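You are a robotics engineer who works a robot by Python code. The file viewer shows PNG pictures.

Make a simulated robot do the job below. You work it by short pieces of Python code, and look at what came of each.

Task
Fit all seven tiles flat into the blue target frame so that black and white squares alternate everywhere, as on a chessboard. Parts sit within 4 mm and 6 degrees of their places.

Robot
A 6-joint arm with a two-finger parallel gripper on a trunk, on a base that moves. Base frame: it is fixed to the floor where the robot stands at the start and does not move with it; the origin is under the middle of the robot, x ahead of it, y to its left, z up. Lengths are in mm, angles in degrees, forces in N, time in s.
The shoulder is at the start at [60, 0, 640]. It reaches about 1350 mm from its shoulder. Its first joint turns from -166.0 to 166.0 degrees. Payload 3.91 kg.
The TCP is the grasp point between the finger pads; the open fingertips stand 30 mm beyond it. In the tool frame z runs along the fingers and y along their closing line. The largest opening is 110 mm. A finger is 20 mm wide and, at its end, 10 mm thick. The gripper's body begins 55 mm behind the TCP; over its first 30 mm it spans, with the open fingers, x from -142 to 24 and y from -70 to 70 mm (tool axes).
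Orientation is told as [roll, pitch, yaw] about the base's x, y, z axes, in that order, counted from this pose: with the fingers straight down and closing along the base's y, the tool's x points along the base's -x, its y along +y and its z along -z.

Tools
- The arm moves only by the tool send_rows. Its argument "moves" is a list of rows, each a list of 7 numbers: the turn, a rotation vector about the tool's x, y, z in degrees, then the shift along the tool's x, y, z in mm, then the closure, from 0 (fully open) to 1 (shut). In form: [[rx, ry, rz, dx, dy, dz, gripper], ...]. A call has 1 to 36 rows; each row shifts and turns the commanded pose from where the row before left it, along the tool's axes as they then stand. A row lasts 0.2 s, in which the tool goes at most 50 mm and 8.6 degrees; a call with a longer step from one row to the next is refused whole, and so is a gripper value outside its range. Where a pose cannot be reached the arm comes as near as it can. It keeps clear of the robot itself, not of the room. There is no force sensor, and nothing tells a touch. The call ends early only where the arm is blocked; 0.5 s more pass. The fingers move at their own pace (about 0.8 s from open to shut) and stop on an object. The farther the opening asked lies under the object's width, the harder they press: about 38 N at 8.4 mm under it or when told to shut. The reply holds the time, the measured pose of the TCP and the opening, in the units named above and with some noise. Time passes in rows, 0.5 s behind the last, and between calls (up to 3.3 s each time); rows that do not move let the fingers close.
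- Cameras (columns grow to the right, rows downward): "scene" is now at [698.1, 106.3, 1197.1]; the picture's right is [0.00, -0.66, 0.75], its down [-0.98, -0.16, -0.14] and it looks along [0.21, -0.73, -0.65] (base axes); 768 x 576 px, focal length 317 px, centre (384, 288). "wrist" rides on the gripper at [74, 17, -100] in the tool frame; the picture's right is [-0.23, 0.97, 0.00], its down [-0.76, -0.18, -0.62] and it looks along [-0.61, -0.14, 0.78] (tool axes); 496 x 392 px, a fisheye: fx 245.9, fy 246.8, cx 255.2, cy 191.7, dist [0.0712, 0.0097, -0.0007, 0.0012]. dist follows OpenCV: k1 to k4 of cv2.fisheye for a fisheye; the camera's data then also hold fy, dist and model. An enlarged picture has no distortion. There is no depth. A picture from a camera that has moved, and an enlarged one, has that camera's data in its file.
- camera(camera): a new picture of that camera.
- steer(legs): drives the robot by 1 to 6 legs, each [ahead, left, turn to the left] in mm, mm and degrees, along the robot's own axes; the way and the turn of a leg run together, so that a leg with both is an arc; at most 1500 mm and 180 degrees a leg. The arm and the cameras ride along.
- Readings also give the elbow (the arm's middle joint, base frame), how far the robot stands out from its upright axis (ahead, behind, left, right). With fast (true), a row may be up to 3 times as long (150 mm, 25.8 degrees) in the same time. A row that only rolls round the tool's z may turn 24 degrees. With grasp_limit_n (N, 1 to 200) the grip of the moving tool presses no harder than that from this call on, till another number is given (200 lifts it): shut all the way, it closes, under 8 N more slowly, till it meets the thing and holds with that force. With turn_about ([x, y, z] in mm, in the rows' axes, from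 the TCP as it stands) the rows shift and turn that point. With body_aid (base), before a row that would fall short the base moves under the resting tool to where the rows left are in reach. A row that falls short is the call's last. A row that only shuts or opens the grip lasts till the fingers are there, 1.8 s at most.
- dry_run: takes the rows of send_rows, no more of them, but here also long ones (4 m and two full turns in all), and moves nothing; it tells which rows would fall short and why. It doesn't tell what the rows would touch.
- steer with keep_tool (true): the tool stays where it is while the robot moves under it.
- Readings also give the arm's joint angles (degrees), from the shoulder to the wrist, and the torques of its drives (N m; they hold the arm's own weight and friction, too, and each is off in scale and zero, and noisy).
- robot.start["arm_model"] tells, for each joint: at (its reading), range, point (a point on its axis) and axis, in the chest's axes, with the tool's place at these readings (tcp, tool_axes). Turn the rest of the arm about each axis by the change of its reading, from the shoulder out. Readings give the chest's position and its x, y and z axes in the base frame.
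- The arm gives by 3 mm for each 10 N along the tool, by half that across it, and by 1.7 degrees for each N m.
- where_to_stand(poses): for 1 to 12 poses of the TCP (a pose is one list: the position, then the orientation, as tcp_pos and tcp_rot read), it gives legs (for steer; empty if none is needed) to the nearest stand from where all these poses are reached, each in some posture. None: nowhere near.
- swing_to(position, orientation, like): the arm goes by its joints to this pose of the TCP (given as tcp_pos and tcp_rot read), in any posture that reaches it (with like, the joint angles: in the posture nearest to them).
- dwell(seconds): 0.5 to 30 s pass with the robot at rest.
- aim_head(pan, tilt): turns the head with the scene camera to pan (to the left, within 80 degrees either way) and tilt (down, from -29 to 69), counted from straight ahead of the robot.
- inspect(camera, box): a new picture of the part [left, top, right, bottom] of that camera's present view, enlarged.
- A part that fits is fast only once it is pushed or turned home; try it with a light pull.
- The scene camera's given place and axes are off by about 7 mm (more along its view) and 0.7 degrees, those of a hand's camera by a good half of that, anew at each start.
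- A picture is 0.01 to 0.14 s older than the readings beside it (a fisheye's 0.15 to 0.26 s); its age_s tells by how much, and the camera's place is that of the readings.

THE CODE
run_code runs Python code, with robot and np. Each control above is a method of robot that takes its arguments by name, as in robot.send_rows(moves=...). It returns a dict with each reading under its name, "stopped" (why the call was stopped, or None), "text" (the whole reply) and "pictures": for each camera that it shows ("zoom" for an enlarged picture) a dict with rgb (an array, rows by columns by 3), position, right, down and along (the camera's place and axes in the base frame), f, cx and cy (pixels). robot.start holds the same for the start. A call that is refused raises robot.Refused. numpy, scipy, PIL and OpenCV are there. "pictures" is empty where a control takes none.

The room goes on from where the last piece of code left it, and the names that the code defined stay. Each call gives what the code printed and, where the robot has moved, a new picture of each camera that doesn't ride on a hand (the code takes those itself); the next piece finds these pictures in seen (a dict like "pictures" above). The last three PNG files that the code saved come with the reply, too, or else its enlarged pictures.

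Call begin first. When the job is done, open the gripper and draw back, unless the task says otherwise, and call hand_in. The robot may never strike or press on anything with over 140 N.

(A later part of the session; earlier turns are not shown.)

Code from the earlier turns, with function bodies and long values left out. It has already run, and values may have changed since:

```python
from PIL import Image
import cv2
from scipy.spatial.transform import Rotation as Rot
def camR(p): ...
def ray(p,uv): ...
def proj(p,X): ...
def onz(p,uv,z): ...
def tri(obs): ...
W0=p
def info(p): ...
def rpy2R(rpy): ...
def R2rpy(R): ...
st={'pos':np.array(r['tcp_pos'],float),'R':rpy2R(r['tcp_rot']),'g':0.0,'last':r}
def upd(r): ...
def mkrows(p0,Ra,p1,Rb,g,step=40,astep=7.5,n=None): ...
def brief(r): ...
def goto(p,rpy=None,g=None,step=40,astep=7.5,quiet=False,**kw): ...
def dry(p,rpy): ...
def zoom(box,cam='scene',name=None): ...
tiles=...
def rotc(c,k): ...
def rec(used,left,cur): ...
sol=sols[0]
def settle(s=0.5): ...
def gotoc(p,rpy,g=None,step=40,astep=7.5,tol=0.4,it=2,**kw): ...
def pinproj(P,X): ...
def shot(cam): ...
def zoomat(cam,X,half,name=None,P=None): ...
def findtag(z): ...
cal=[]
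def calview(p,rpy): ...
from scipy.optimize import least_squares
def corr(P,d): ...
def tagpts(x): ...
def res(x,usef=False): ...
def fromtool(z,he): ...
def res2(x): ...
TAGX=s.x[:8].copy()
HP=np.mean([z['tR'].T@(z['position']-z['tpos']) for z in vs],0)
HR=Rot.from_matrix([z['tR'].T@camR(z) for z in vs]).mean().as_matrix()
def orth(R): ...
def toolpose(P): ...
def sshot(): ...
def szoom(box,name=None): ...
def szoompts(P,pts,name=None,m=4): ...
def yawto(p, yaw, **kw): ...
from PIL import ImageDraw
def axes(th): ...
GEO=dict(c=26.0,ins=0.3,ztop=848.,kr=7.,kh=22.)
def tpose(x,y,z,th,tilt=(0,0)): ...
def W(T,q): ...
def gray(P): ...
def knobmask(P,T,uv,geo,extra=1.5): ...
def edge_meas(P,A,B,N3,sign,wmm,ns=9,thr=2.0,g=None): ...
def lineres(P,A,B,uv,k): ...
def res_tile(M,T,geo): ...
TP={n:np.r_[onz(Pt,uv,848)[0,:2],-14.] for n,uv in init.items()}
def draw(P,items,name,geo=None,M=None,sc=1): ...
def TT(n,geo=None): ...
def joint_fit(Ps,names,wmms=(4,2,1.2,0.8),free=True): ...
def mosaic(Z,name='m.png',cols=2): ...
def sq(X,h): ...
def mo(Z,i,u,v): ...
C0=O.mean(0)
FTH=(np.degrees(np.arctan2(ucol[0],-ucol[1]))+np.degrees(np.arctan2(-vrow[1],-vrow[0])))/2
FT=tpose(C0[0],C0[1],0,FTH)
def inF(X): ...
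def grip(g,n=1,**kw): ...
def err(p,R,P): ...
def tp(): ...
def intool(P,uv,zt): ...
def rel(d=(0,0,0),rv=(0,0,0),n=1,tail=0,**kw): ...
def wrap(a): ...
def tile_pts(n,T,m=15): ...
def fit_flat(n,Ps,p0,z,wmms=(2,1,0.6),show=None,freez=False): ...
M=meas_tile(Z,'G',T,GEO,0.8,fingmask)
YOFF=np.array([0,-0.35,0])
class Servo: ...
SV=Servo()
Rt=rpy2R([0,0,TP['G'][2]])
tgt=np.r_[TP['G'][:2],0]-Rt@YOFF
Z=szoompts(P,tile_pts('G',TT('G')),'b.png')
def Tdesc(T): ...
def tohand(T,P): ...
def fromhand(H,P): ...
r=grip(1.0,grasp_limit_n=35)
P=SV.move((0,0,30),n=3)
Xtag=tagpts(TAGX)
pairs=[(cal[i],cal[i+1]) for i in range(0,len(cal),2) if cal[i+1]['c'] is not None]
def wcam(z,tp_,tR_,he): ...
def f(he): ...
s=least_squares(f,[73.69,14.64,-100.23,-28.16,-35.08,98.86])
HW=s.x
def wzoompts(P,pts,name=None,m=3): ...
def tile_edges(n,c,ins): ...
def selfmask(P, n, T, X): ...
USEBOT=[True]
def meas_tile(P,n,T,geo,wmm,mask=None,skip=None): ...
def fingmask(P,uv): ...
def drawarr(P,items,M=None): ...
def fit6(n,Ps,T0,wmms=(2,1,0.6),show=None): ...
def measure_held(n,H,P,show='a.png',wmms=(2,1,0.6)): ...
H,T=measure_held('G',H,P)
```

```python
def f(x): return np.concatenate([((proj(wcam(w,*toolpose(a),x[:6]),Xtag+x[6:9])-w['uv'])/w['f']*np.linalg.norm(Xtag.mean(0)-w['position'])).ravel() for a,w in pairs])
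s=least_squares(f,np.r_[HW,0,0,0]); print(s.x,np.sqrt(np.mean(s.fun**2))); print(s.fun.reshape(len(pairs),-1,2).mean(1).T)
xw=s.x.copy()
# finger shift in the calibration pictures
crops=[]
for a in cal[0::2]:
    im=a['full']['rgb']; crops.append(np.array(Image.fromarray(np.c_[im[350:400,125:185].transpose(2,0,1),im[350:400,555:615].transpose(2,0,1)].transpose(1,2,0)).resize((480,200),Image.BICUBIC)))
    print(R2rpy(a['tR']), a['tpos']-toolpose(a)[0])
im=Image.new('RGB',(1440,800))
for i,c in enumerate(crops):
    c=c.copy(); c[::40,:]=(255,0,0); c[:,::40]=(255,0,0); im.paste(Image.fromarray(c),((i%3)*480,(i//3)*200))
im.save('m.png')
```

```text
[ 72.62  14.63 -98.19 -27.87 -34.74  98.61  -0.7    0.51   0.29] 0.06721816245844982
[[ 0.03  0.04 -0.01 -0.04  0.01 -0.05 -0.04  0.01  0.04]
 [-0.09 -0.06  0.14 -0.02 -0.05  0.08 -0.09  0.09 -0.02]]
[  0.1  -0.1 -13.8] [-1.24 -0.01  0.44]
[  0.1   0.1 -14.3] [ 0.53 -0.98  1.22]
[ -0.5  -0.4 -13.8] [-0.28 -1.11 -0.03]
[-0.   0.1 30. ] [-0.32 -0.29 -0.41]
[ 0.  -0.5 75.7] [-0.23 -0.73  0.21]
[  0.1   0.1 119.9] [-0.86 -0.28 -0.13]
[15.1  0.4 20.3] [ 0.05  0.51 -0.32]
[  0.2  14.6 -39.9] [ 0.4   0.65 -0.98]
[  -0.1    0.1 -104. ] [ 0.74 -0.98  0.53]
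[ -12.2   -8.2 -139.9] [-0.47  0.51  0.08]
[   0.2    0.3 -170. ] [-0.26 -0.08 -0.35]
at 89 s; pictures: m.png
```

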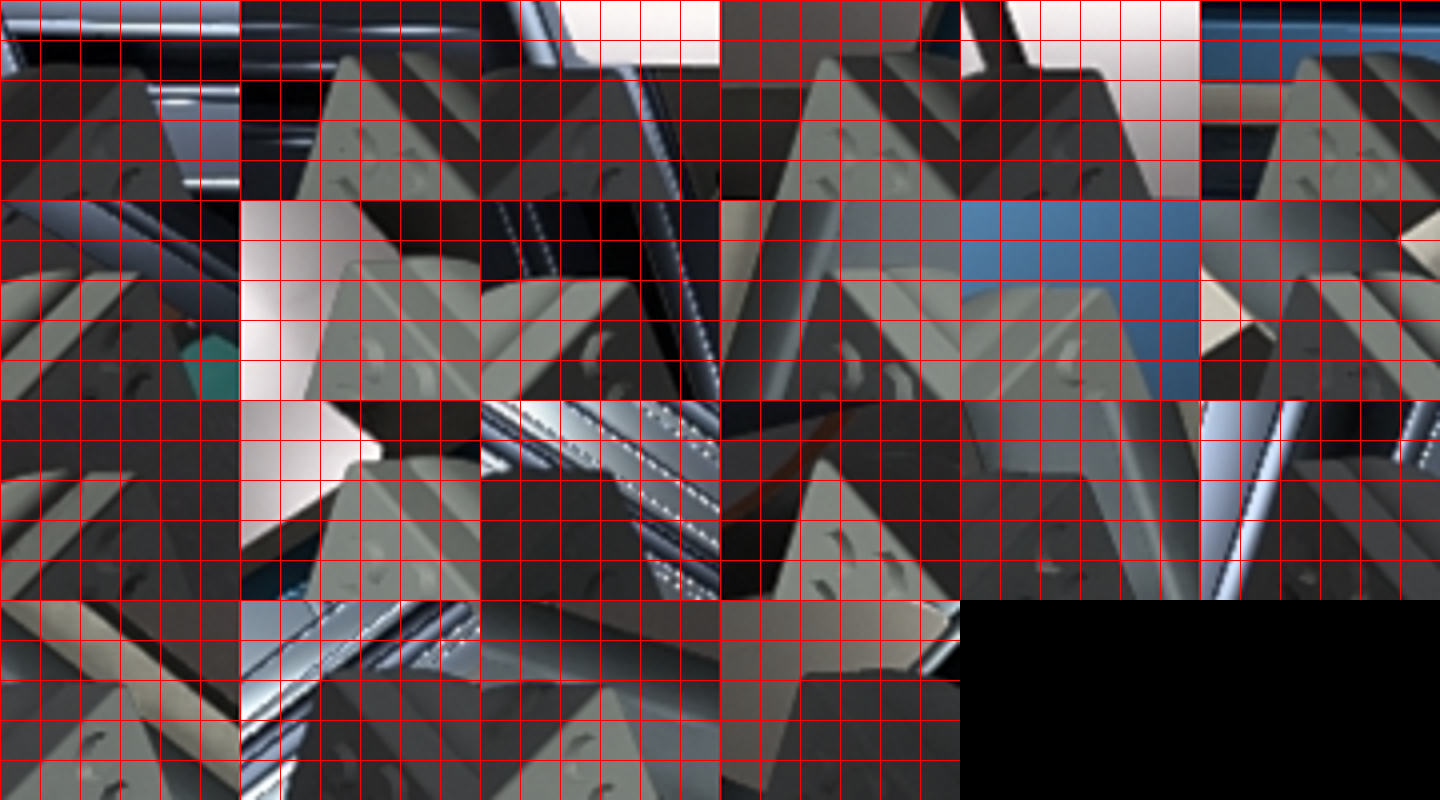

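```python
HW=xw[:6].copy(); EW=xw[6:9].copy()
def toolpose(P):
    R=orth(camR(P))@HR.T; return P['position']-R@HP-EW,R
YOFF=np.zeros(3)
def fingmask(P,uv):
    op=P.get('open',st['last']['opening']); out=np.zeros(len(uv),bool)
    for sgn in(1,-1):
        for (z0,z1,th) in((5,30.0,11.),(-40,10,17)):
            c=np.array([[x,sgn*y,z] for x in(-10.5,10.5) for y in(op/2-1.0,op/2+th) for z in(z0,z1)])
            h=cv2.convexHull(proj(P,P['tp']+c@P['tR'].T).astype(np.float32))
            out|=np.array([cv2.pointPolygonTest(h,(float(q[0]),float(q[1])),False)>=0 for q in uv])
    return out
SV.reset(); P=SV.look()
H=(np.array([0.8,0,32.2]),H[1])
H,T=measure_held('G',H,P)
H,T=measure_held('G',H,P)
```

```text
tile [ 808.37 -453.68  892.79  -11.9    -0.47   -0.89] med 0.088 n 143 sd 0.08 inhand [ 1.01  0.11 31.38] rel yaw 0.20
tile [ 808.38 -453.68  892.78  -11.9    -0.46   -0.87] med 0.088 n 143 sd 0.08 inhand [ 1.01  0.11 31.39] rel yaw 0.20
at 89 s; pictures: a.png
```

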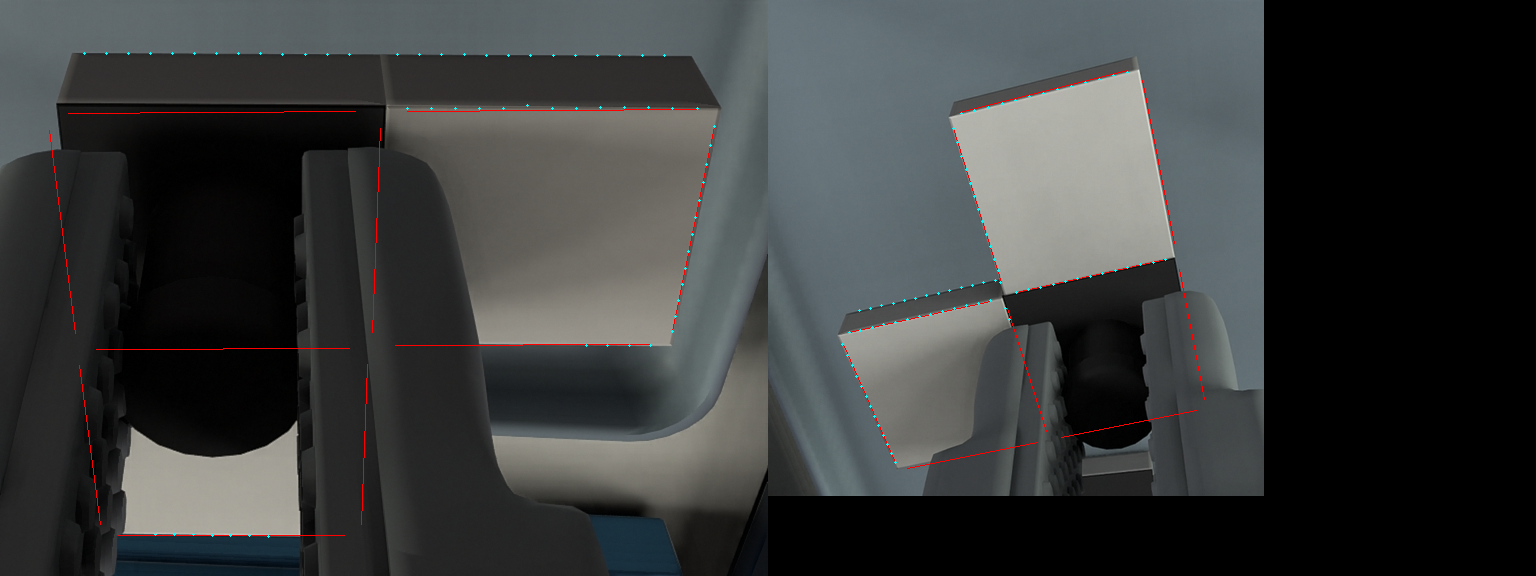

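```python
USEBOT[0]=False
H=(np.array([0.8,0,32.2]),tohand(tpose(0,0,0,-12.6),P)[1])
H,T=measure_held('G',H,P)
H,T=measure_held('G',H,P)
pts=tile_pts('G',T); Z=szoompts(P,np.r_[pts,pts-[0,0,8]]); Zw=wzoompts(Z,np.r_[pts,pts-[0,0,8]]); print(Zw['chk'])
USEBOT[0]=True
E=tile_edges('G',26,GEO['ins'])
for Q in(Z,Zw):
    for m in meas_tile(Q,'G',T,GEO,2.0,fingmask):
        e=E[m[2]]; A,B=W(T,[e[0],e[1]]); N3=T[1][:,:2]@e[2]
        r_=lineres(Q,A,B,m[3],m[4]); sg=np.sign(lineres(Q,A,B,proj(Q,(A+B)/2+N3),1))[0]
        d=Q['position']-A
        print(e[0],e[2],e[3:],'out by %.2f'%np.median(r_*sg),len(r_),'tan %.2f'%(d@N3/d[2]))
USEBOT[0]=False
```

```text
tile [ 808.49 -453.83  892.22  -12.2    -0.78    0.2 ] med 0.031 n 119 sd 0.11 inhand [ 0.86 -0.02 31.95] rel yaw -0.09
tile [ 808.47 -453.84  892.24  -12.19   -0.75    0.14] med 0.037 n 119 sd 0.13 inhand [ 0.88 -0.02 31.93] rel yaw -0.09
0.4264308926567726
[-11.   -12.62  -7.9 ] [ 0 -1] (False, False, True) out by -0.61 13 tan 0.67
[ 38.62 -11.     0.  ] [1 0] (True, False, False) out by -0.03 13 tan -0.48
[37.   12.62  0.  ] [0 1] (True, False, False) out by 0.05 4 tan -1.12
[ 15.   -12.62   0.  ] [ 0 -1] (True, False, False) out by -0.06 13 tan 0.75
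[ 15.   -12.62  -7.9 ] [ 0 -1] (True, False, True) out by -0.69 13 tan 0.68
[11.   38.62  0.  ] [0 1] (True, False, False) out by -0.02 7 tan -1.49
[-12.62  11.     0.  ] [-1  0] (False, False, False) out by -0.25 2 tan -0.00
[ 38.62 -11.     0.  ] [1 0] (True, False, False) out by -0.07 13 tan -0.39
[13. 11.  0.] [-1  0] (True, True, False) out by -0.17 2 tan 0.19
[37.   12.62  0.  ] [0 1] (True, False, False) out by 0.02 13 tan 0.45
[37.   12.62 -7.9 ] [0 1] (True, False, True) out by -0.40 13 tan 0.42
[12.62 15.    0.  ] [1 0] (True, False, False) out by 0.01 13 tan -0.19
[-12.62  37.     0.  ] [-1  0] (True, False, False) out by -0.21 13 tan -0.00
[11.   38.62  0.  ] [0 1] (True, False, False) out by -0.05 13 tan 0.25
[-11.  13.   0.] [ 0 -1] (True, True, False) out by 0.00 13 tan -0.44
at 89 s; pictures: a.png
```

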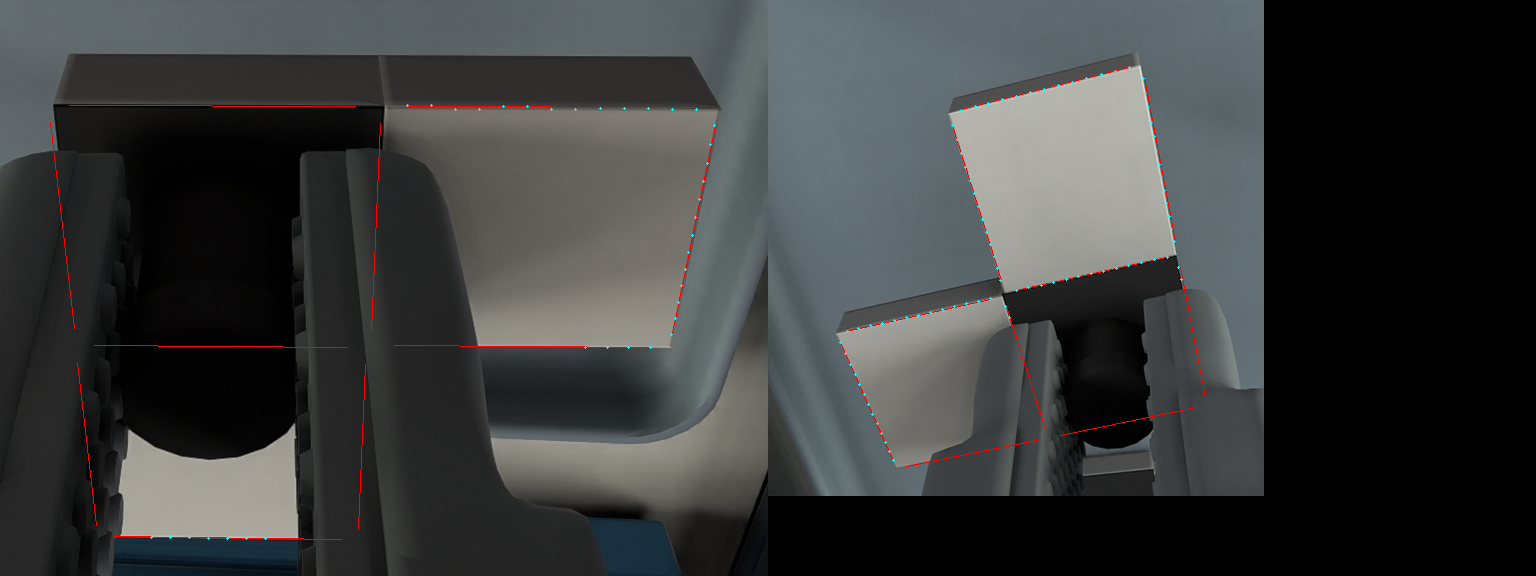

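```python
def tile_edges(n,c,ins):
    cells,col=tiles[n]; S=set(cells); E=[]
    for (a,b) in cells:
        white=((a+b)%2==0)==(col=='W')
        for (da,db) in((1,0),(-1,0),(0,1),(0,-1)):
            inner=(a+da,b+db) in S
            if inner and not white: continue
            d=c/2-(0 if inner else ins); m=np.array([a*c+da*d,b*c+db*d,0]); t=np.array([-db,da,0])*(c/2-2.0)
            E.append((m-t,m+t,np.array([da,db]),white,inner,False))
            if not inner: E.append((m-t-[0,0,6.95],m+t-[0,0,6.95],np.array([da,db]),white,inner,True))
    return E
USEBOT[0]=True; GEO['ins']=0.42
H,T=measure_held('G',H,P)
ZTOP=863.85
def target(n,du=0,dv=0,dz=0):
    k,x,y,_=sol[n]; o=W(FT,[[(x-2.5)*26+du,(y-2)*26+dv,ZTOP+dz]])[0]
    return tpose(o[0],o[1],o[2],FTH-90*k)
def hand_for(Tt,H):
    R=Tt[1]@H[1].T; return Tt[0]-R@H[0],R
def rep(n,T):
    Tt=target(n); d=(T[0]-Tt[0])@FT[1]; a=Tdesc(T)
    return np.r_[d,wrap(a[3]-Tdesc(Tt)[3]),a[4:]]   # du dv dz dtheta tiltx tilty
def carry(n,H,du,dv,yaw_hint):
    p,R=hand_for(target(n,du,dv,0),H); y=R2rpy(R)[2]; y=yaw_hint+wrap(y-yaw_hint)
    P=sshot(); goto([P['tp'][0],P['tp'][1],942],None,quiet=True); sshot()
    yawto([p[0],p[1],942],y,step=30,astep=7.5)
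    P=yawto([p[0],p[1],p[2]+22],y,step=10)
    SV.reset(); return SV.look()
P=carry('G',H,1.0,1.2,-106)
H,T=measure_held('G',H,P); print(rep('G',T))
```

```text
tile [ 808.46 -453.9   892.16  -12.23   -0.79    0.3 ] med 0.025 n 158 sd 0.06 inhand [ 0.88 -0.09 32.02] rel yaw -0.13
t 93.4 pos [ 677.53 -359.    941.22] rpy [   0.26    0.1  -105.96] open 0.1 J [30.2, 11.4, 0.0, 89.9, 0.2, 78.3, 75.7]
t 95.0 pos [ 677.51 -356.8   917.41] rpy [   0.26    0.09 -105.94] open 0.1 J [30.1, 11.6, 0.0, 92.1, 0.2, 75.8, 75.8]
tile [ 679.27 -356.5   886.61 -103.3     1.05    2.23] med 0.002 n 15 sd 7.76 inhand [ 0.72  1.47 30.81] rel yaw 2.64
[ 0.22  0.37 22.76  2.79  1.05  2.23]
at 95 s; pictures: scene, a.png
```

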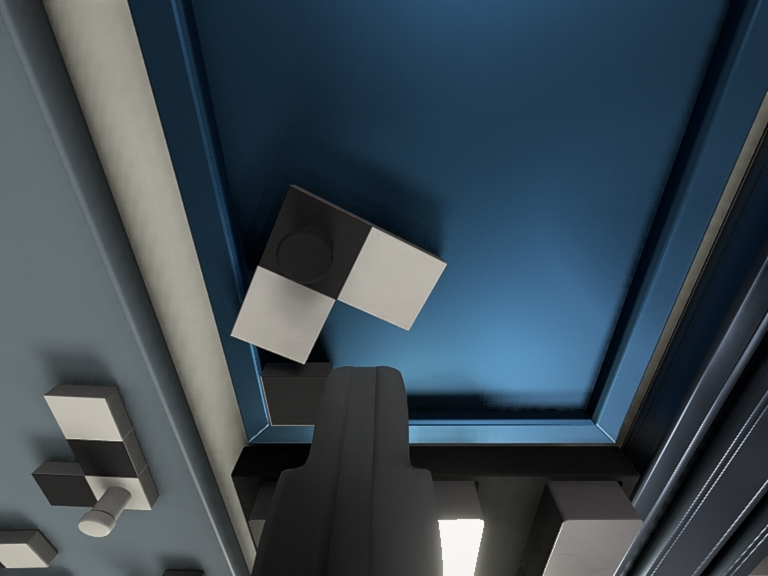

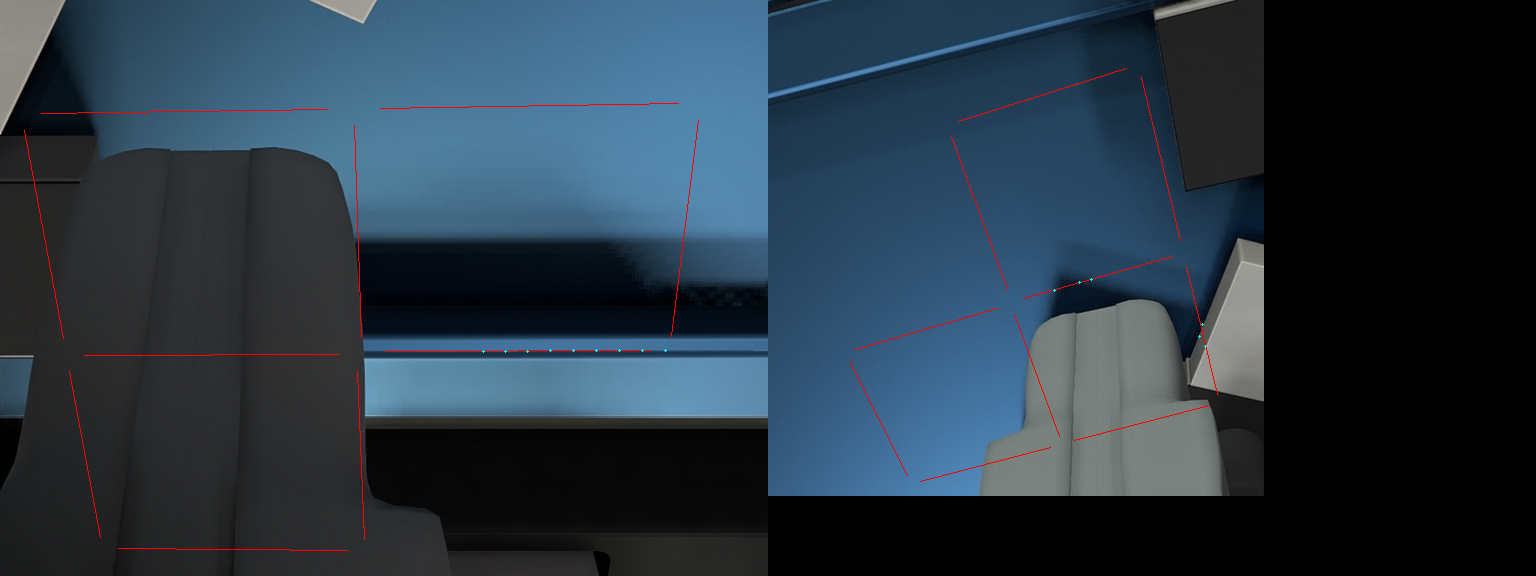

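```python
print(st['last']['text'])
grip(1-32/110); P=sshot()
# hand-picked top corners of G in the last picture, in tile coordinates
uv=np.array([(292,186),(446,264),(409,330),(231,335),(304,364),(336,299),(372,227),(258,266)],float)
h=12.6
q=np.array([(-h,-h),(26+h,-h),(26+h,h),(-h,26+h),(h,26+h),(h,h),(13,-h),(-h,13)])
def f(x): return (proj(P,W(tpose(*x[:4],tilt=x[4:]),q))-uv).ravel()
s=least_squares(f,[700,-385,866,-130,0,0]); print(s.x,s.fun)
TG=tpose(*s.x[:4],tilt=s.x[4:])
H0=tohand(TG,P); _,TG=measure_held('G',H0,P)
print(inF(W(TG,np.c_[q,-8*np.ones(len(q))])))
```

```text
t: 95.0
tcp_pos: [676.4, -355.7, 919.4]
tcp_rot: [0.3, 0.1, -106.1]
opening: 0.1
joint angles: [30.1, 11.6, 0.0, 92.1, 0.2, 75.8, 75.8]
joint torques: [0.09, -35.53, -0.47, -21.63, -0.22, 0.17, -0.21]
elbow: [203.7, -79.6, 1211.2]
robot x, y, heading: [1.1, 2.6, -0.1]
stands out: [739.0, 305.0, 305.0, 474.0]
chest position: [62.4, -1.2, 639.6]
chest axes: [[1.0, 0.0, -0.0036], [0.0, 1.0, 0.0015], [0.0036, -0.0015, 1.0]]
head pan, tilt: [0.1, 24.9]
[ 681.84 -395.28  864.78 -133.66    5.55   -5.69] [-0.94  0.1   0.08 -0.08 -0.83  0.42 -0.27  0.29  0.25  0.12  0.23 -0.47  0.59  0.03  0.9  -0.38]
tile [ 682.47 -395.65  865.75 -133.4     5.04   -4.83] med 0.023 n 174 sd 0.1 inhand [-35.82  16.03  52.02] rel yaw -27.45
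[[ 13.98 -45.47 856.29]
 [ -9.51   0.03 856.25]
 [-31.73 -11.44 859.32]
 [-31.18 -68.78 862.53]
 [-42.74 -46.38 862.51]
 [-19.81 -34.55 859.34]
 [  2.24 -22.72 856.27]
 [ -8.6  -57.12 859.41]]
at 96 s; pictures: scene, a.png
```

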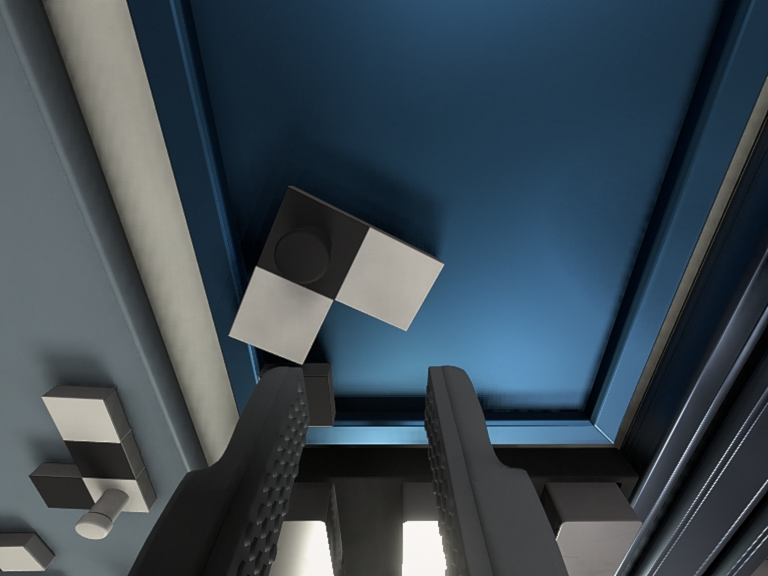

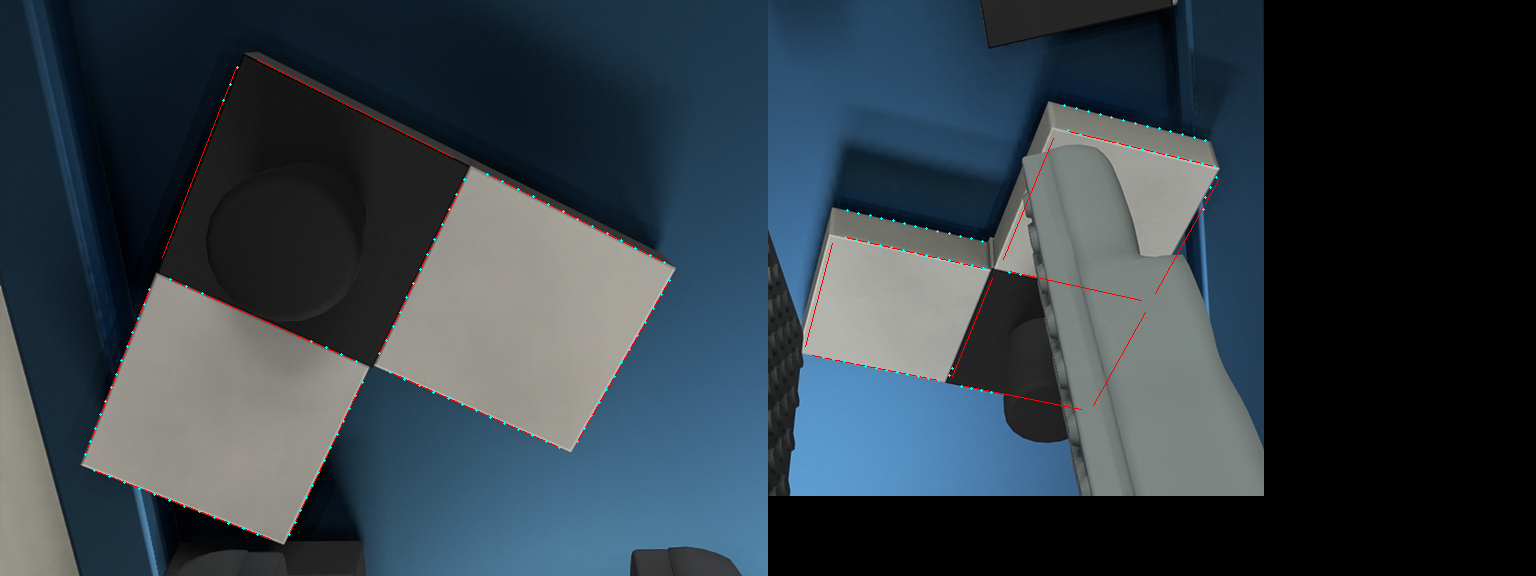

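```python
def Hnom(relyaw,gap):
    # tile in the tool frame when the hand's yaw is the tile's angle plus relyaw
    R=rpy2R([0,0,relyaw]); T=tpose(0,0,0,0)
    return (np.array([0,0,30.+gap]),R.T@T[1])
def approach(n,T,relyaw,gap=1.3):
    Hn=Hnom(relyaw,gap); p,R=hand_for(T,Hn); ax=-R[:,2]
    SV.reset(); SV.look(); SV.orient(R,tol=0.25)
    for d in(17,9,4,1.5,0):
        P=SV.to(p+ax*d); e=R.T@(P['tp']-p-ax*d)
    for i in range(6):
        if abs(e[0])<0.7 and abs(e[1])<0.5 and abs(e[2])<0.45: break
        SV.move(ax*1.0); P=SV.to(p); e=R.T@(P['tp']-p)
    print('at knob, error in tool axes',e,R2rpy(P['tR']))
    return P
p,R=hand_for(TG,Hnom(0,1.3)); print(p,R2rpy(R))
goto(p-R[:,2]*24,R2rpy(R),step=10,astep=4); settle(); st['yaw']=R2rpy(R)[2]
P=approach('G',TG,0)
H=tohand(TG,P); H,T=measure_held('G',H,P,show='b.png')
r=grip(1-19/110); r=grip(1.0,grasp_limit_n=25); brief(r)
P=SV.look(); H,T=measure_held('G',H,P)
P=SV.move((0,0,5),n=3); H,T=measure_held('G',H,P); brief(st['last'])
```

```text
[ 679.84 -398.4   896.82] [   0.04    7.   -133.39]
t 97.8 pos [678.4, -400.8, 920.2] rot [-0.2, 7.0, -133.6] open 32.1 J [35.0, 13.6, 0.0, 89.3, 7.2, 76.1, 96.8] stopped None
at knob, error in tool axes [0.28 0.3  0.13] [  -0.21    7.   -133.48]
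tile [ 682.61 -395.63  865.35 -133.45    5.3    -5.03] med 0.026 n 191 sd 0.06 inhand [-0.23 -0.08 31.58] rel yaw 0.03
t 103.3 pos [679.4, -398.0, 896.8] rot [-0.5, 7.0, -133.5] open 12.3 J [34.7, 14.1, 0.0, 91.1, 7.3, 74.0, 96.8] stopped None
tile [ 682.58 -395.71  865.46 -133.05    5.36   -4.84] med 0.029 n 133 sd 0.07 inhand [-0.1  -0.03 31.69] rel yaw 0.45
tile [ 682.48 -395.62  870.16 -133.05    5.33   -4.81] med 0.034 n 133 sd 0.08 inhand [-0.09 -0.02 31.67] rel yaw 0.46
t 104.2 pos [680.5, -397.2, 902.7] rot [-0.5, 7.0, -133.5] open 12.3 J [34.7, 14.0, 0.0, 90.8, 7.3, 74.5, 96.9] stopped None
at 104 s; pictures: scene, b.png, a.png
```

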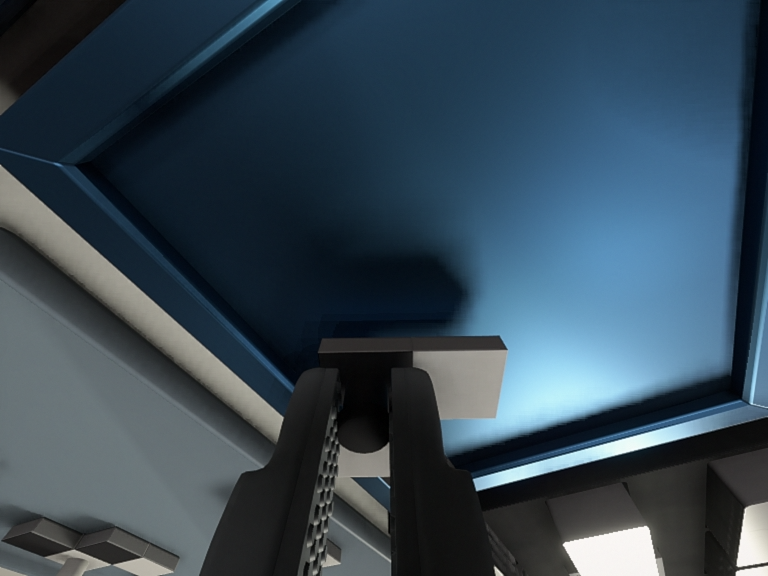

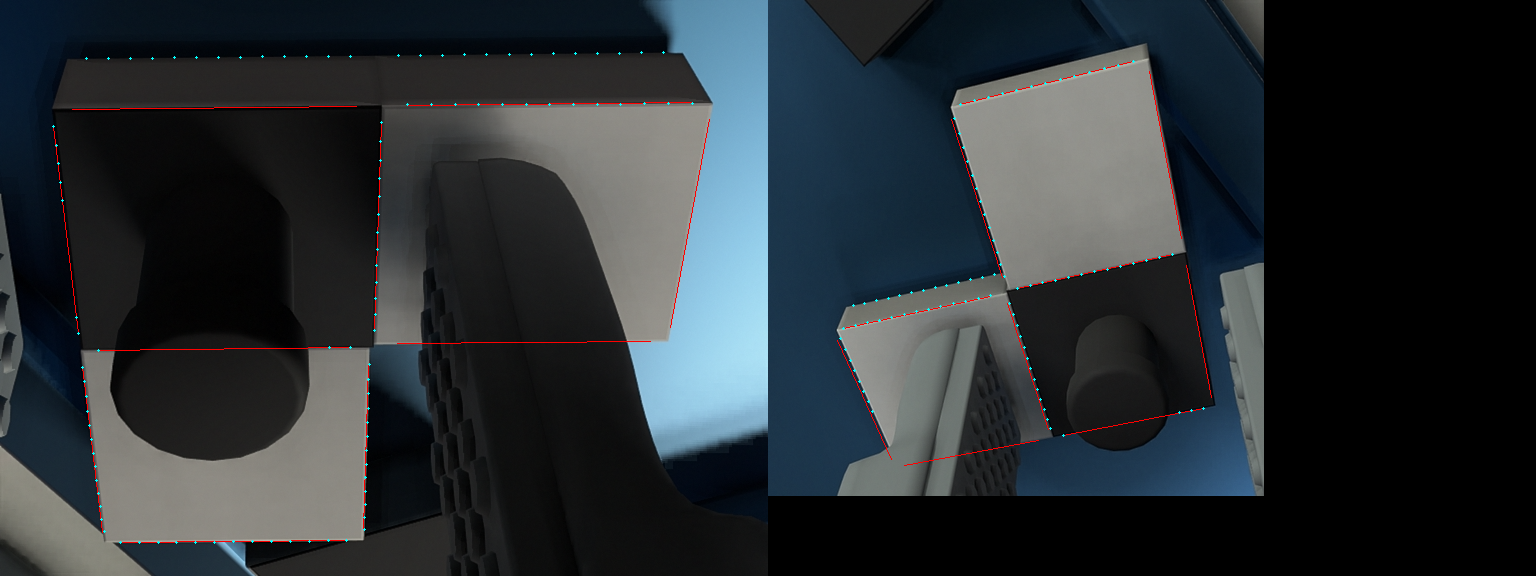

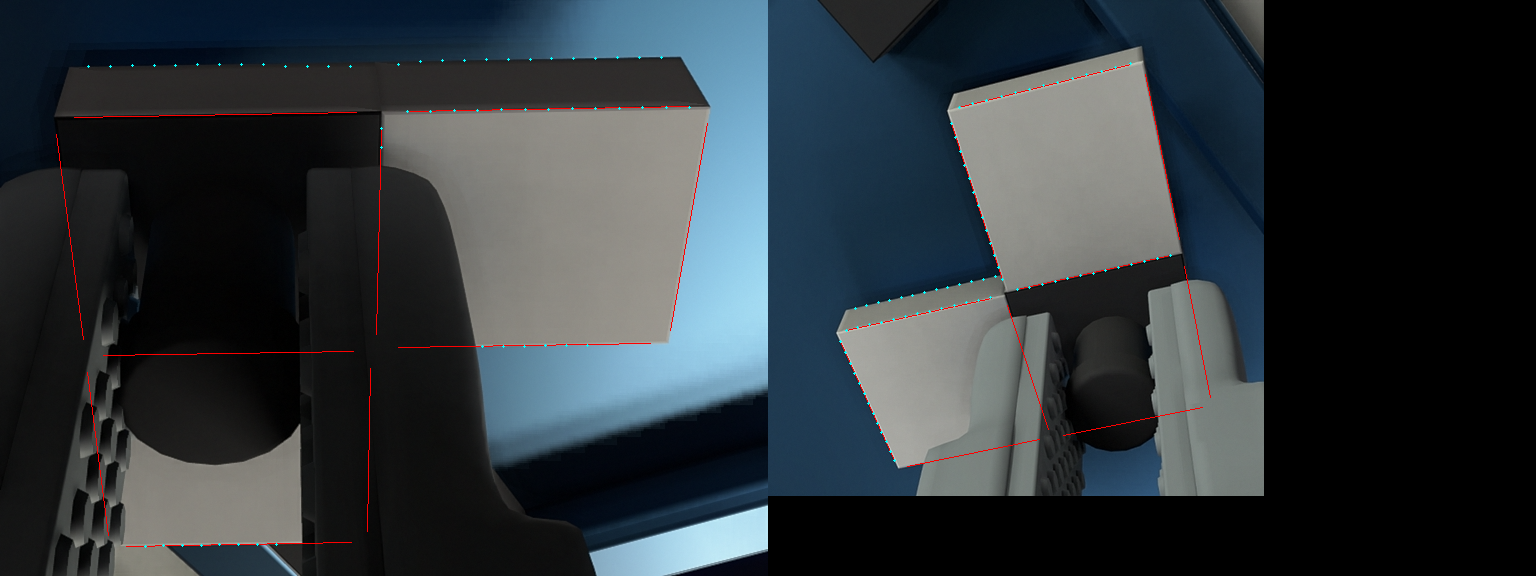

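```python
def mh(n,show=None):
    global H,T
    P=SV.look(); H,T=measure_held(n,H,P,show=show); 
    print('   t',st['last']['t'],'open',st['last']['opening'],'tilt in hand',np.degrees(H[1][:2,2]))
    return P
SV.move((0,0,3))
Tt=tpose(C0[0],C0[1],868.5,-133); p,R=hand_for(Tt,H)
goto(p+[0,0,3],R2rpy(R),step=8,astep=2); SV.reset(); mh('G')
SV.move((0,0,-3)); mh('G')
settle(4); mh('G')
for y in(-106,-46,-106):
    goto(st['pos'],[0,0,y],astep=7.5,quiet=True); settle(); SV.reset(); mh('G','a.png')
    if st['last']['opening']<8: break
```

```text
t 106.3 pos [642.3, -385.8, 903.9] rot [-0.3, 0.0, -133.3] open 12.3 J [33.5, 10.7, 0.0, 94.7, 0.1, 74.6, 100.0] stopped None
tile [ 643.33 -386.11  871.83 -133.09    0.21   -0.13] med 0.027 n 151 sd 0.06 inhand [-0.12 -0.03 31.7 ] rel yaw 0.43
   t 106.3 open 12.3 tilt in hand [-0.23 -0.23]
tile [ 643.54 -386.19  869.03 -133.1     0.25   -0.14] med 0.027 n 149 sd 0.06 inhand [-0.12 -0.04 31.72] rel yaw 0.43
   t 106.8 open 12.3 tilt in hand [-0.25 -0.21]
tile [ 643.45 -386.21  869.13 -133.1     0.21   -0.13] med 0.026 n 149 sd 0.06 inhand [-0.13 -0.03 31.72] rel yaw 0.43
   t 110.8 open 12.3 tilt in hand [-0.21 -0.22]
tile [ 644.24 -385.98  869.16 -105.78    0.16   -0.36] med 0.028 n 146 sd 0.06 inhand [-0.12 -0.01 31.71] rel yaw 0.45
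   t 112.6 open 12.3 tilt in hand [-0.21 -0.21]
tile [ 643.87 -385.55  869.55  -45.39    0.22   -0.  ] med 0.027 n 149 sd 0.07 inhand [-0.11  0.02 31.63] rel yaw 0.47
   t 115.5 open 12.3 tilt in hand [-0.01 -0.23]
tile [ 643.48 -385.84  869.62 -105.38    0.06   -0.15] med 0.030 n 148 sd 0.06 inhand [-0.14 -0.01 31.72] rel yaw 0.45
   t 118.2 open 12.3 tilt in hand [-0.16 -0.23]
at 118 s; pictures: scene, a.png
```

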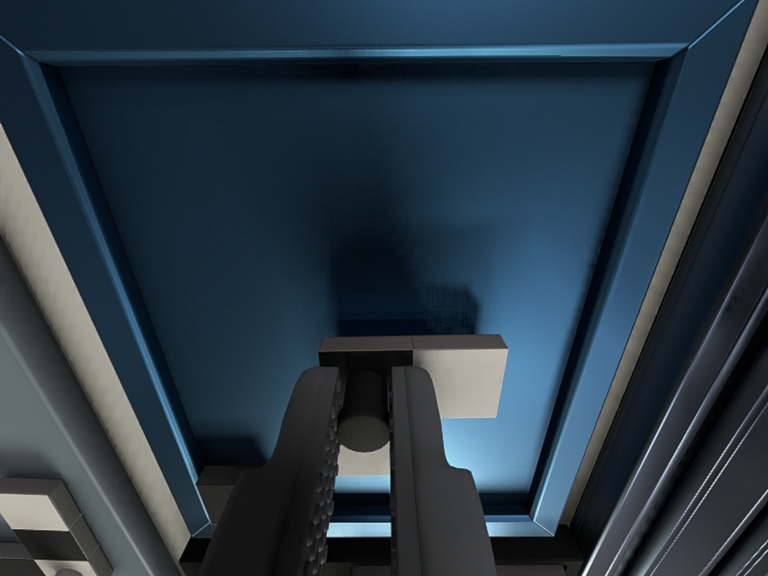

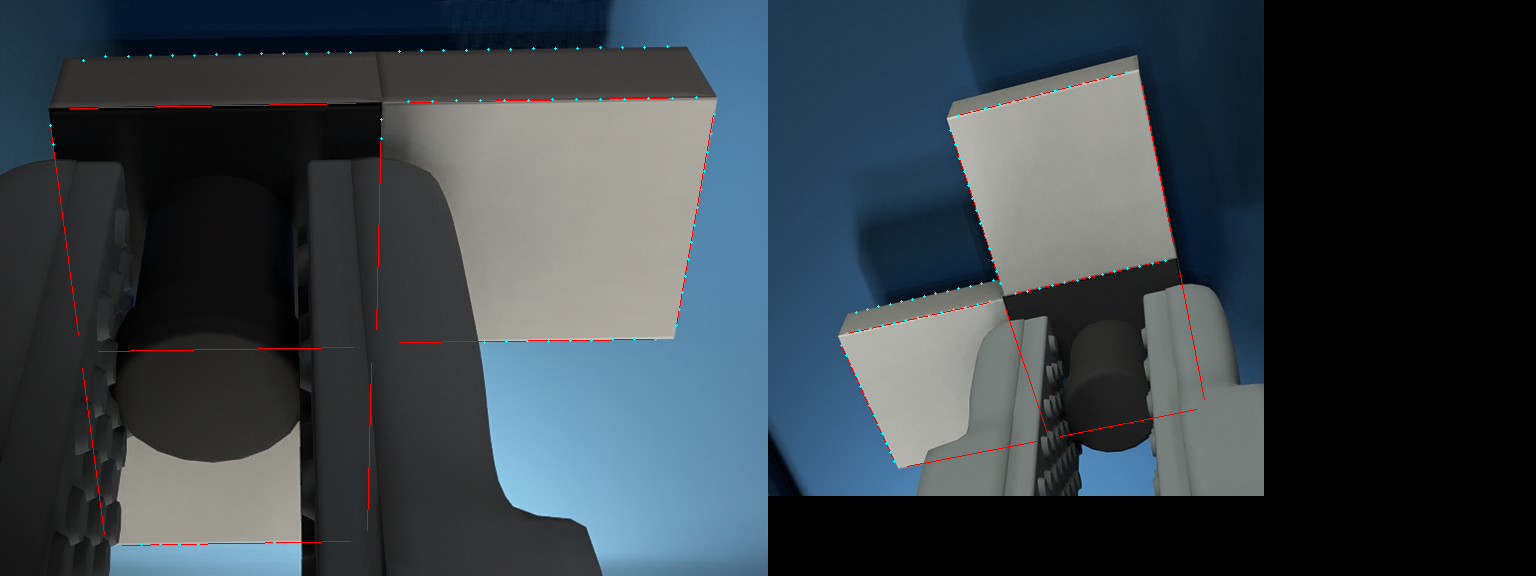

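```python
def now(n):
    return rep(n,fromhand(H,SV.P))
def align(n,tol=0.12):
    p,R=hand_for(target(n),H); e=SV.orient(R,tol=tol,it=16); print('rot err',e)
def tile_to(n,du,dv,dz,**kw):
    # keep the present orientation; put the knob square's centre at this offset from its place
    p=target(n,du,dv,dz)[0]-SV.P['tR']@H[0]; SV.to(p,**kw); return now(n)
def settle_at(n,du,dv,dz,tol=0.25,tolz=0.4,it=14,up=0.9,verbose=False):
    a=tile_to(n,du,dv,dz)
    for i in range(it):
        if verbose: print('   ',a)
        if max(abs(a[0]-du),abs(a[1]-dv))<tol and abs(a[2]-dz)<tolz: break
        SV.move((0,0,up),tail=0); a=tile_to(n,du,dv,dz)
    return a
align('G')
print(tile_to('G',8,8,5)); print(tile_to('G',3,3,4)); align('G'); print(tile_to('G',2,2,2)); mh('G')
print(tile_to('G',1,1,1)); print(tile_to('G',0.3,0.5,1))
print(settle_at('G',-0.15,0.0,0.2,verbose=True)); mh('G','a.png'); print(rep('G',T))
```

```text
rot err [-0.1   0.02 -0.01]
[ 8.24  8.53  4.38 -0.05  0.19 -0.06]
[ 2.19  3.55  4.01 -0.    0.21 -0.07]
rot err [0.2  0.18 0.04]
[ 1.71  2.63  2.57 -0.07 -0.22 -0.2 ]
tile [ 676.69 -357.31  866.43 -106.15   -0.3    -0.18] med 0.026 n 145 sd 0.07 inhand [-0.15 -0.01 31.72] rel yaw 0.46
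   t 125.2 open 12.3 tilt in hand [-0.09 -0.23]
[ 0.95  1.09  1.28 -0.07 -0.29 -0.18]
[ 0.39  0.94  0.98 -0.07 -0.29 -0.17]
    [-0.18 -0.21  0.4  -0.06 -0.26 -0.14]
[-0.18 -0.21  0.4  -0.06 -0.26 -0.14]
tile [ 679.95 -356.27  864.26 -106.15   -0.25   -0.15] med 0.027 n 145 sd 0.07 inhand [-0.15 -0.   31.7 ] rel yaw 0.47
   t 126.9 open 12.3 tilt in hand [-0.1  -0.24]
[-0.18 -0.21  0.41 -0.06 -0.25 -0.15]
at 127 s; pictures: scene, a.png
```

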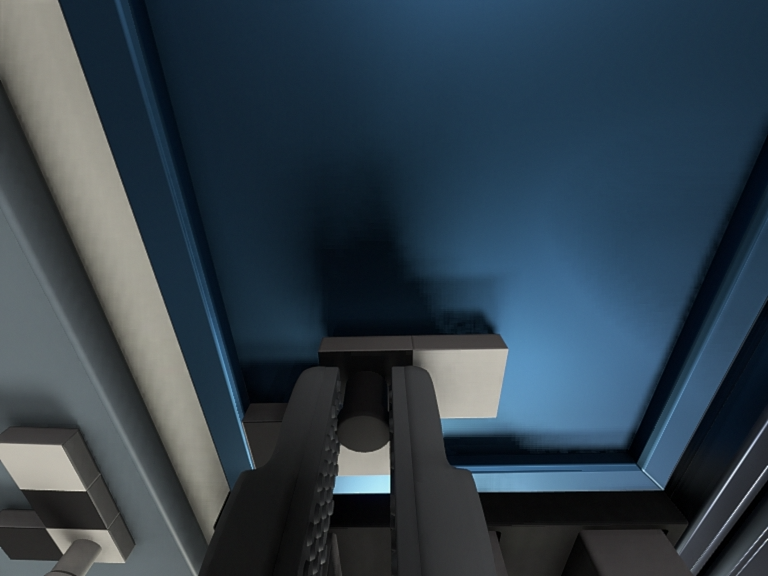

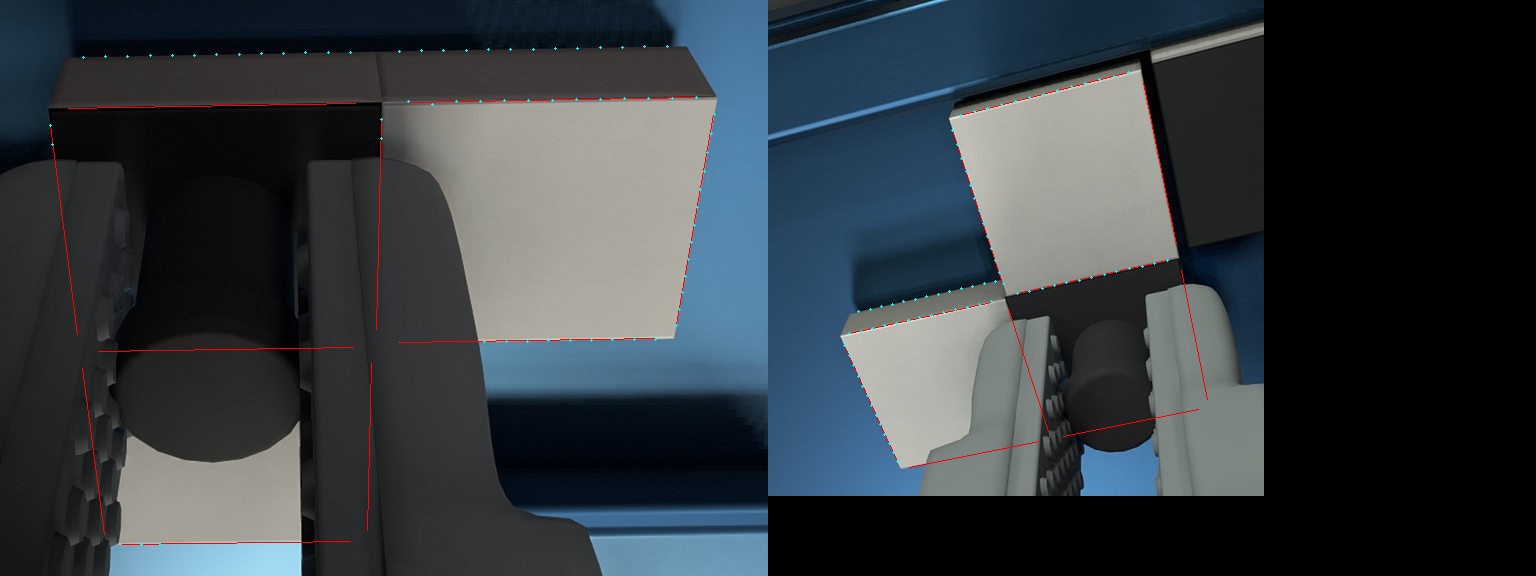

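```python
PL={}
def check(n,P,T0=None,show='a.png',wm=(1.0,0.6,0.4)):
    T0=T0 or PL[n]; pts=tile_pts(n,T0); Z=szoompts(P,pts); Zw=wzoompts(Z,pts)
    ub=USEBOT[0]; USEBOT[0]=False
    T,med,cnt,sd=fit6(n,[Z,Zw],T0,wm,show=show); USEBOT[0]=ub
    print(n,'rests at',rep(n,T),'med %.3f n %d sd %.2f'%(med,cnt,sd.max())); return T
def release(n):
    p0=SV.P['tp'].copy(); r=grip(1-19/110); P=SV.look(); print('open',r['opening'],'hand moved',P['tp']-p0)
    SV.move((0,0,18),n=3); P=SV.move((0,0,14),n=1)
    PL[n]=check(n,P,T); return P
P=release('G')
```

```text
open 19.4 hand moved [ 0.27  0.33 -0.56]
G rests at [ 0.67 -0.34  1.39 -0.   -0.62  0.19] med 0.024 n 164 sd 0.11
at 129 s; pictures: scene, a.png
```

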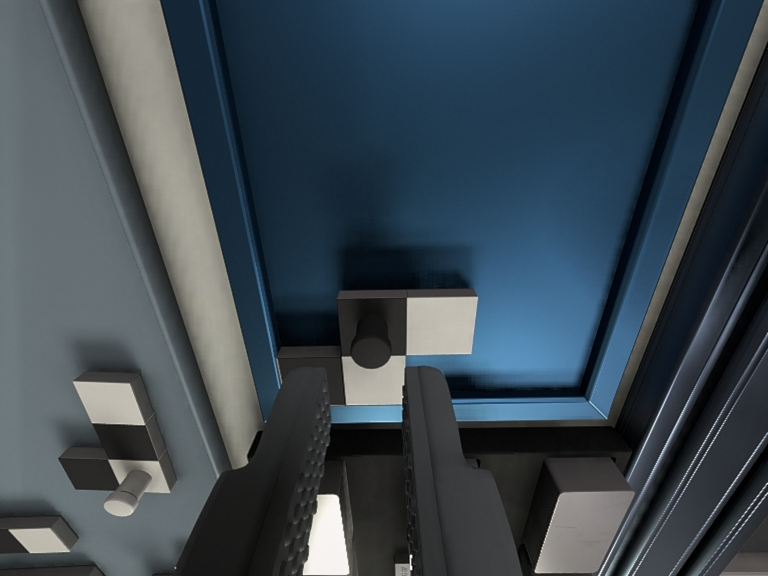

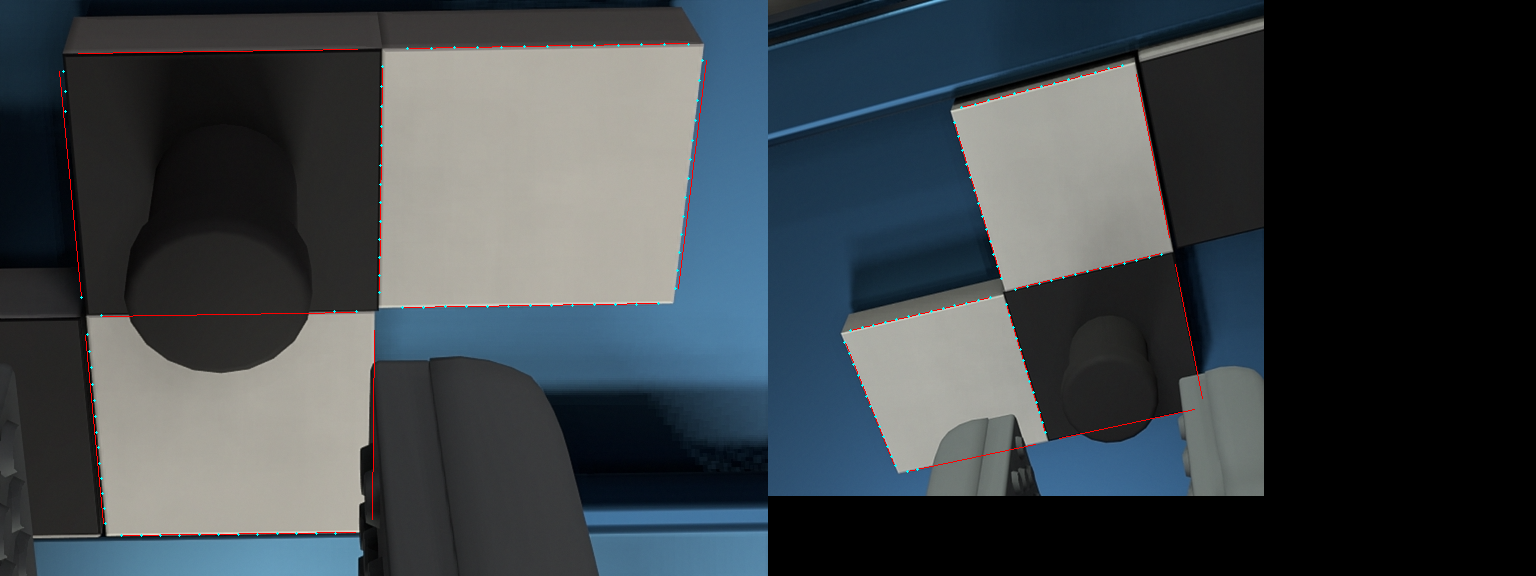

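```python
settle(); P=SV.look(); PL['G']=check('G',P,target('G'),wm=(1.5,0.8,0.5))
pts=tile_pts('G',PL['G']); Z=szoompts(P,pts); USEBOT[0]=False
x,_,_=fit_flat('G',[Z],Tdesc(PL['G'])[[0,1,3]],ZTOP,freez=True); print(rep('G',tpose(x[0],x[1],x[3],x[2]))); USEBOT[0]=True
```

```text
G rests at [-0.2  -0.2   0.16 -0.09  0.19 -0.02] med 0.017 n 164 sd 0.09
[-0.08 -0.24  0.4  -0.04 -0.    0.  ]
at 130 s; pictures: scene, a.png
```

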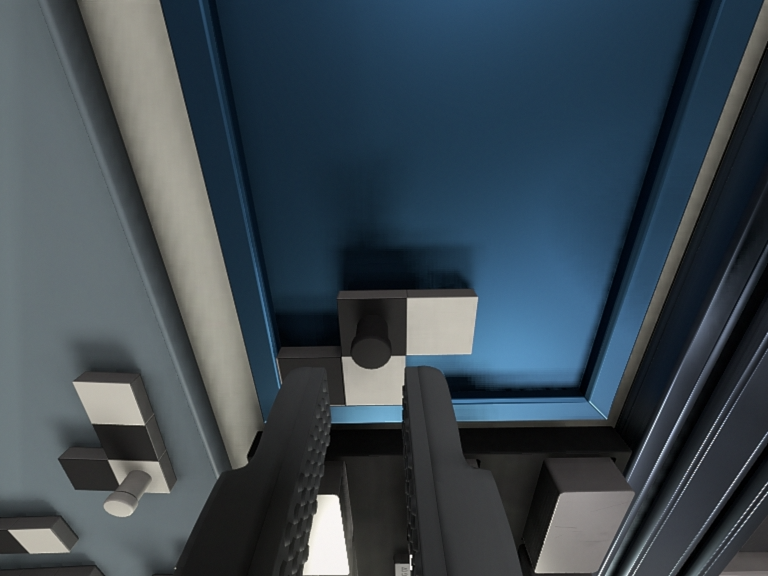

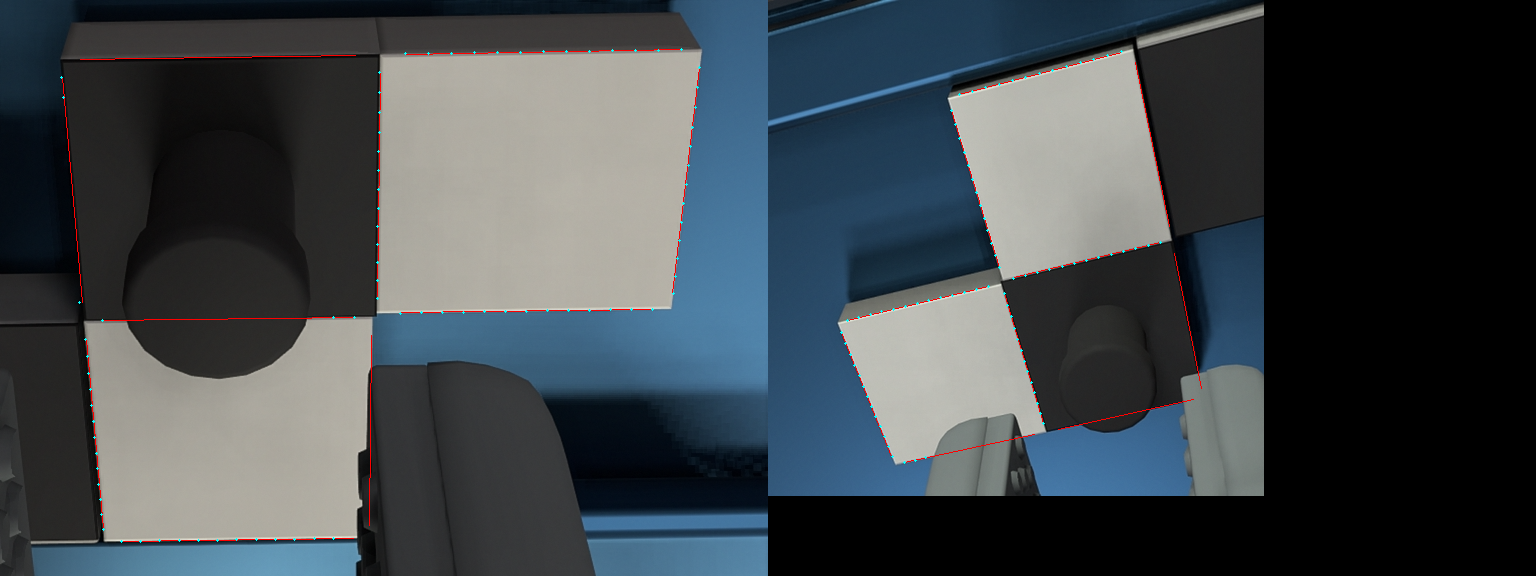

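```python
ZTOP=864.0
st['yaw']=R2rpy(SV.P['tR'])[2]
def hover(n,relyaw):
    P=sshot(); goto([P['tp'][0],P['tp'][1],945],None,quiet=True); grip(1-30/110); sshot()
    y=TP[n][2]+relyaw
    yawto([TP[n][0],TP[n][1],945],y,step=40)
    P=yawto([TP[n][0],TP[n][1],918],y,step=14)
    pts=tile_pts(n,TT(n)); Z=szoompts(P,pts); Zw=wzoompts(Z,pts)
    T,med,cnt,sd=fit6(n,[Z,Zw],TT(n),(1.5,0.8,0.5),show='b.png')
    print(n,'on tray',Tdesc(T),'med %.3f n %d'%(med,cnt),'was',TP[n])
    a=Tdesc(T); TP[n]=a[[0,1,3]].copy(); return TT(n)
def take(n,relyaw,force=22):
    global H,T
    T=TT(n); P=approach(n,T,relyaw); H=tohand(T,P)
    r=grip(1-19/110); r=grip(1.0,grasp_limit_n=force); settle(); mh(n)
    SV.move((0,0,4),n=2,tail=2); mh(n)
    settle(1.5); mh(n,'a.png')
hover('E',90)
```

```text
t 137.5 pos [ 886.26 -185.43  945.75] rpy [ 0.12 -0.23 71.02] open 30.3 J [12.7, 24.9, 0.0, 70.2, 0.3, 84.8, -83.8]
t 139.1 pos [ 888.04 -183.28  917.33] rpy [-0.22 -0.24 71.02] open 30.3 J [12.5, 25.0, 0.0, 73.0, 0.2, 81.5, -83.6]
E on tray [ 887.44 -183.89  856.07  -19.1     0.02   -0.08] med 0.021 n 269 was [ 887.31 -183.88  -18.98]
at 139 s; pictures: scene, b.png
```

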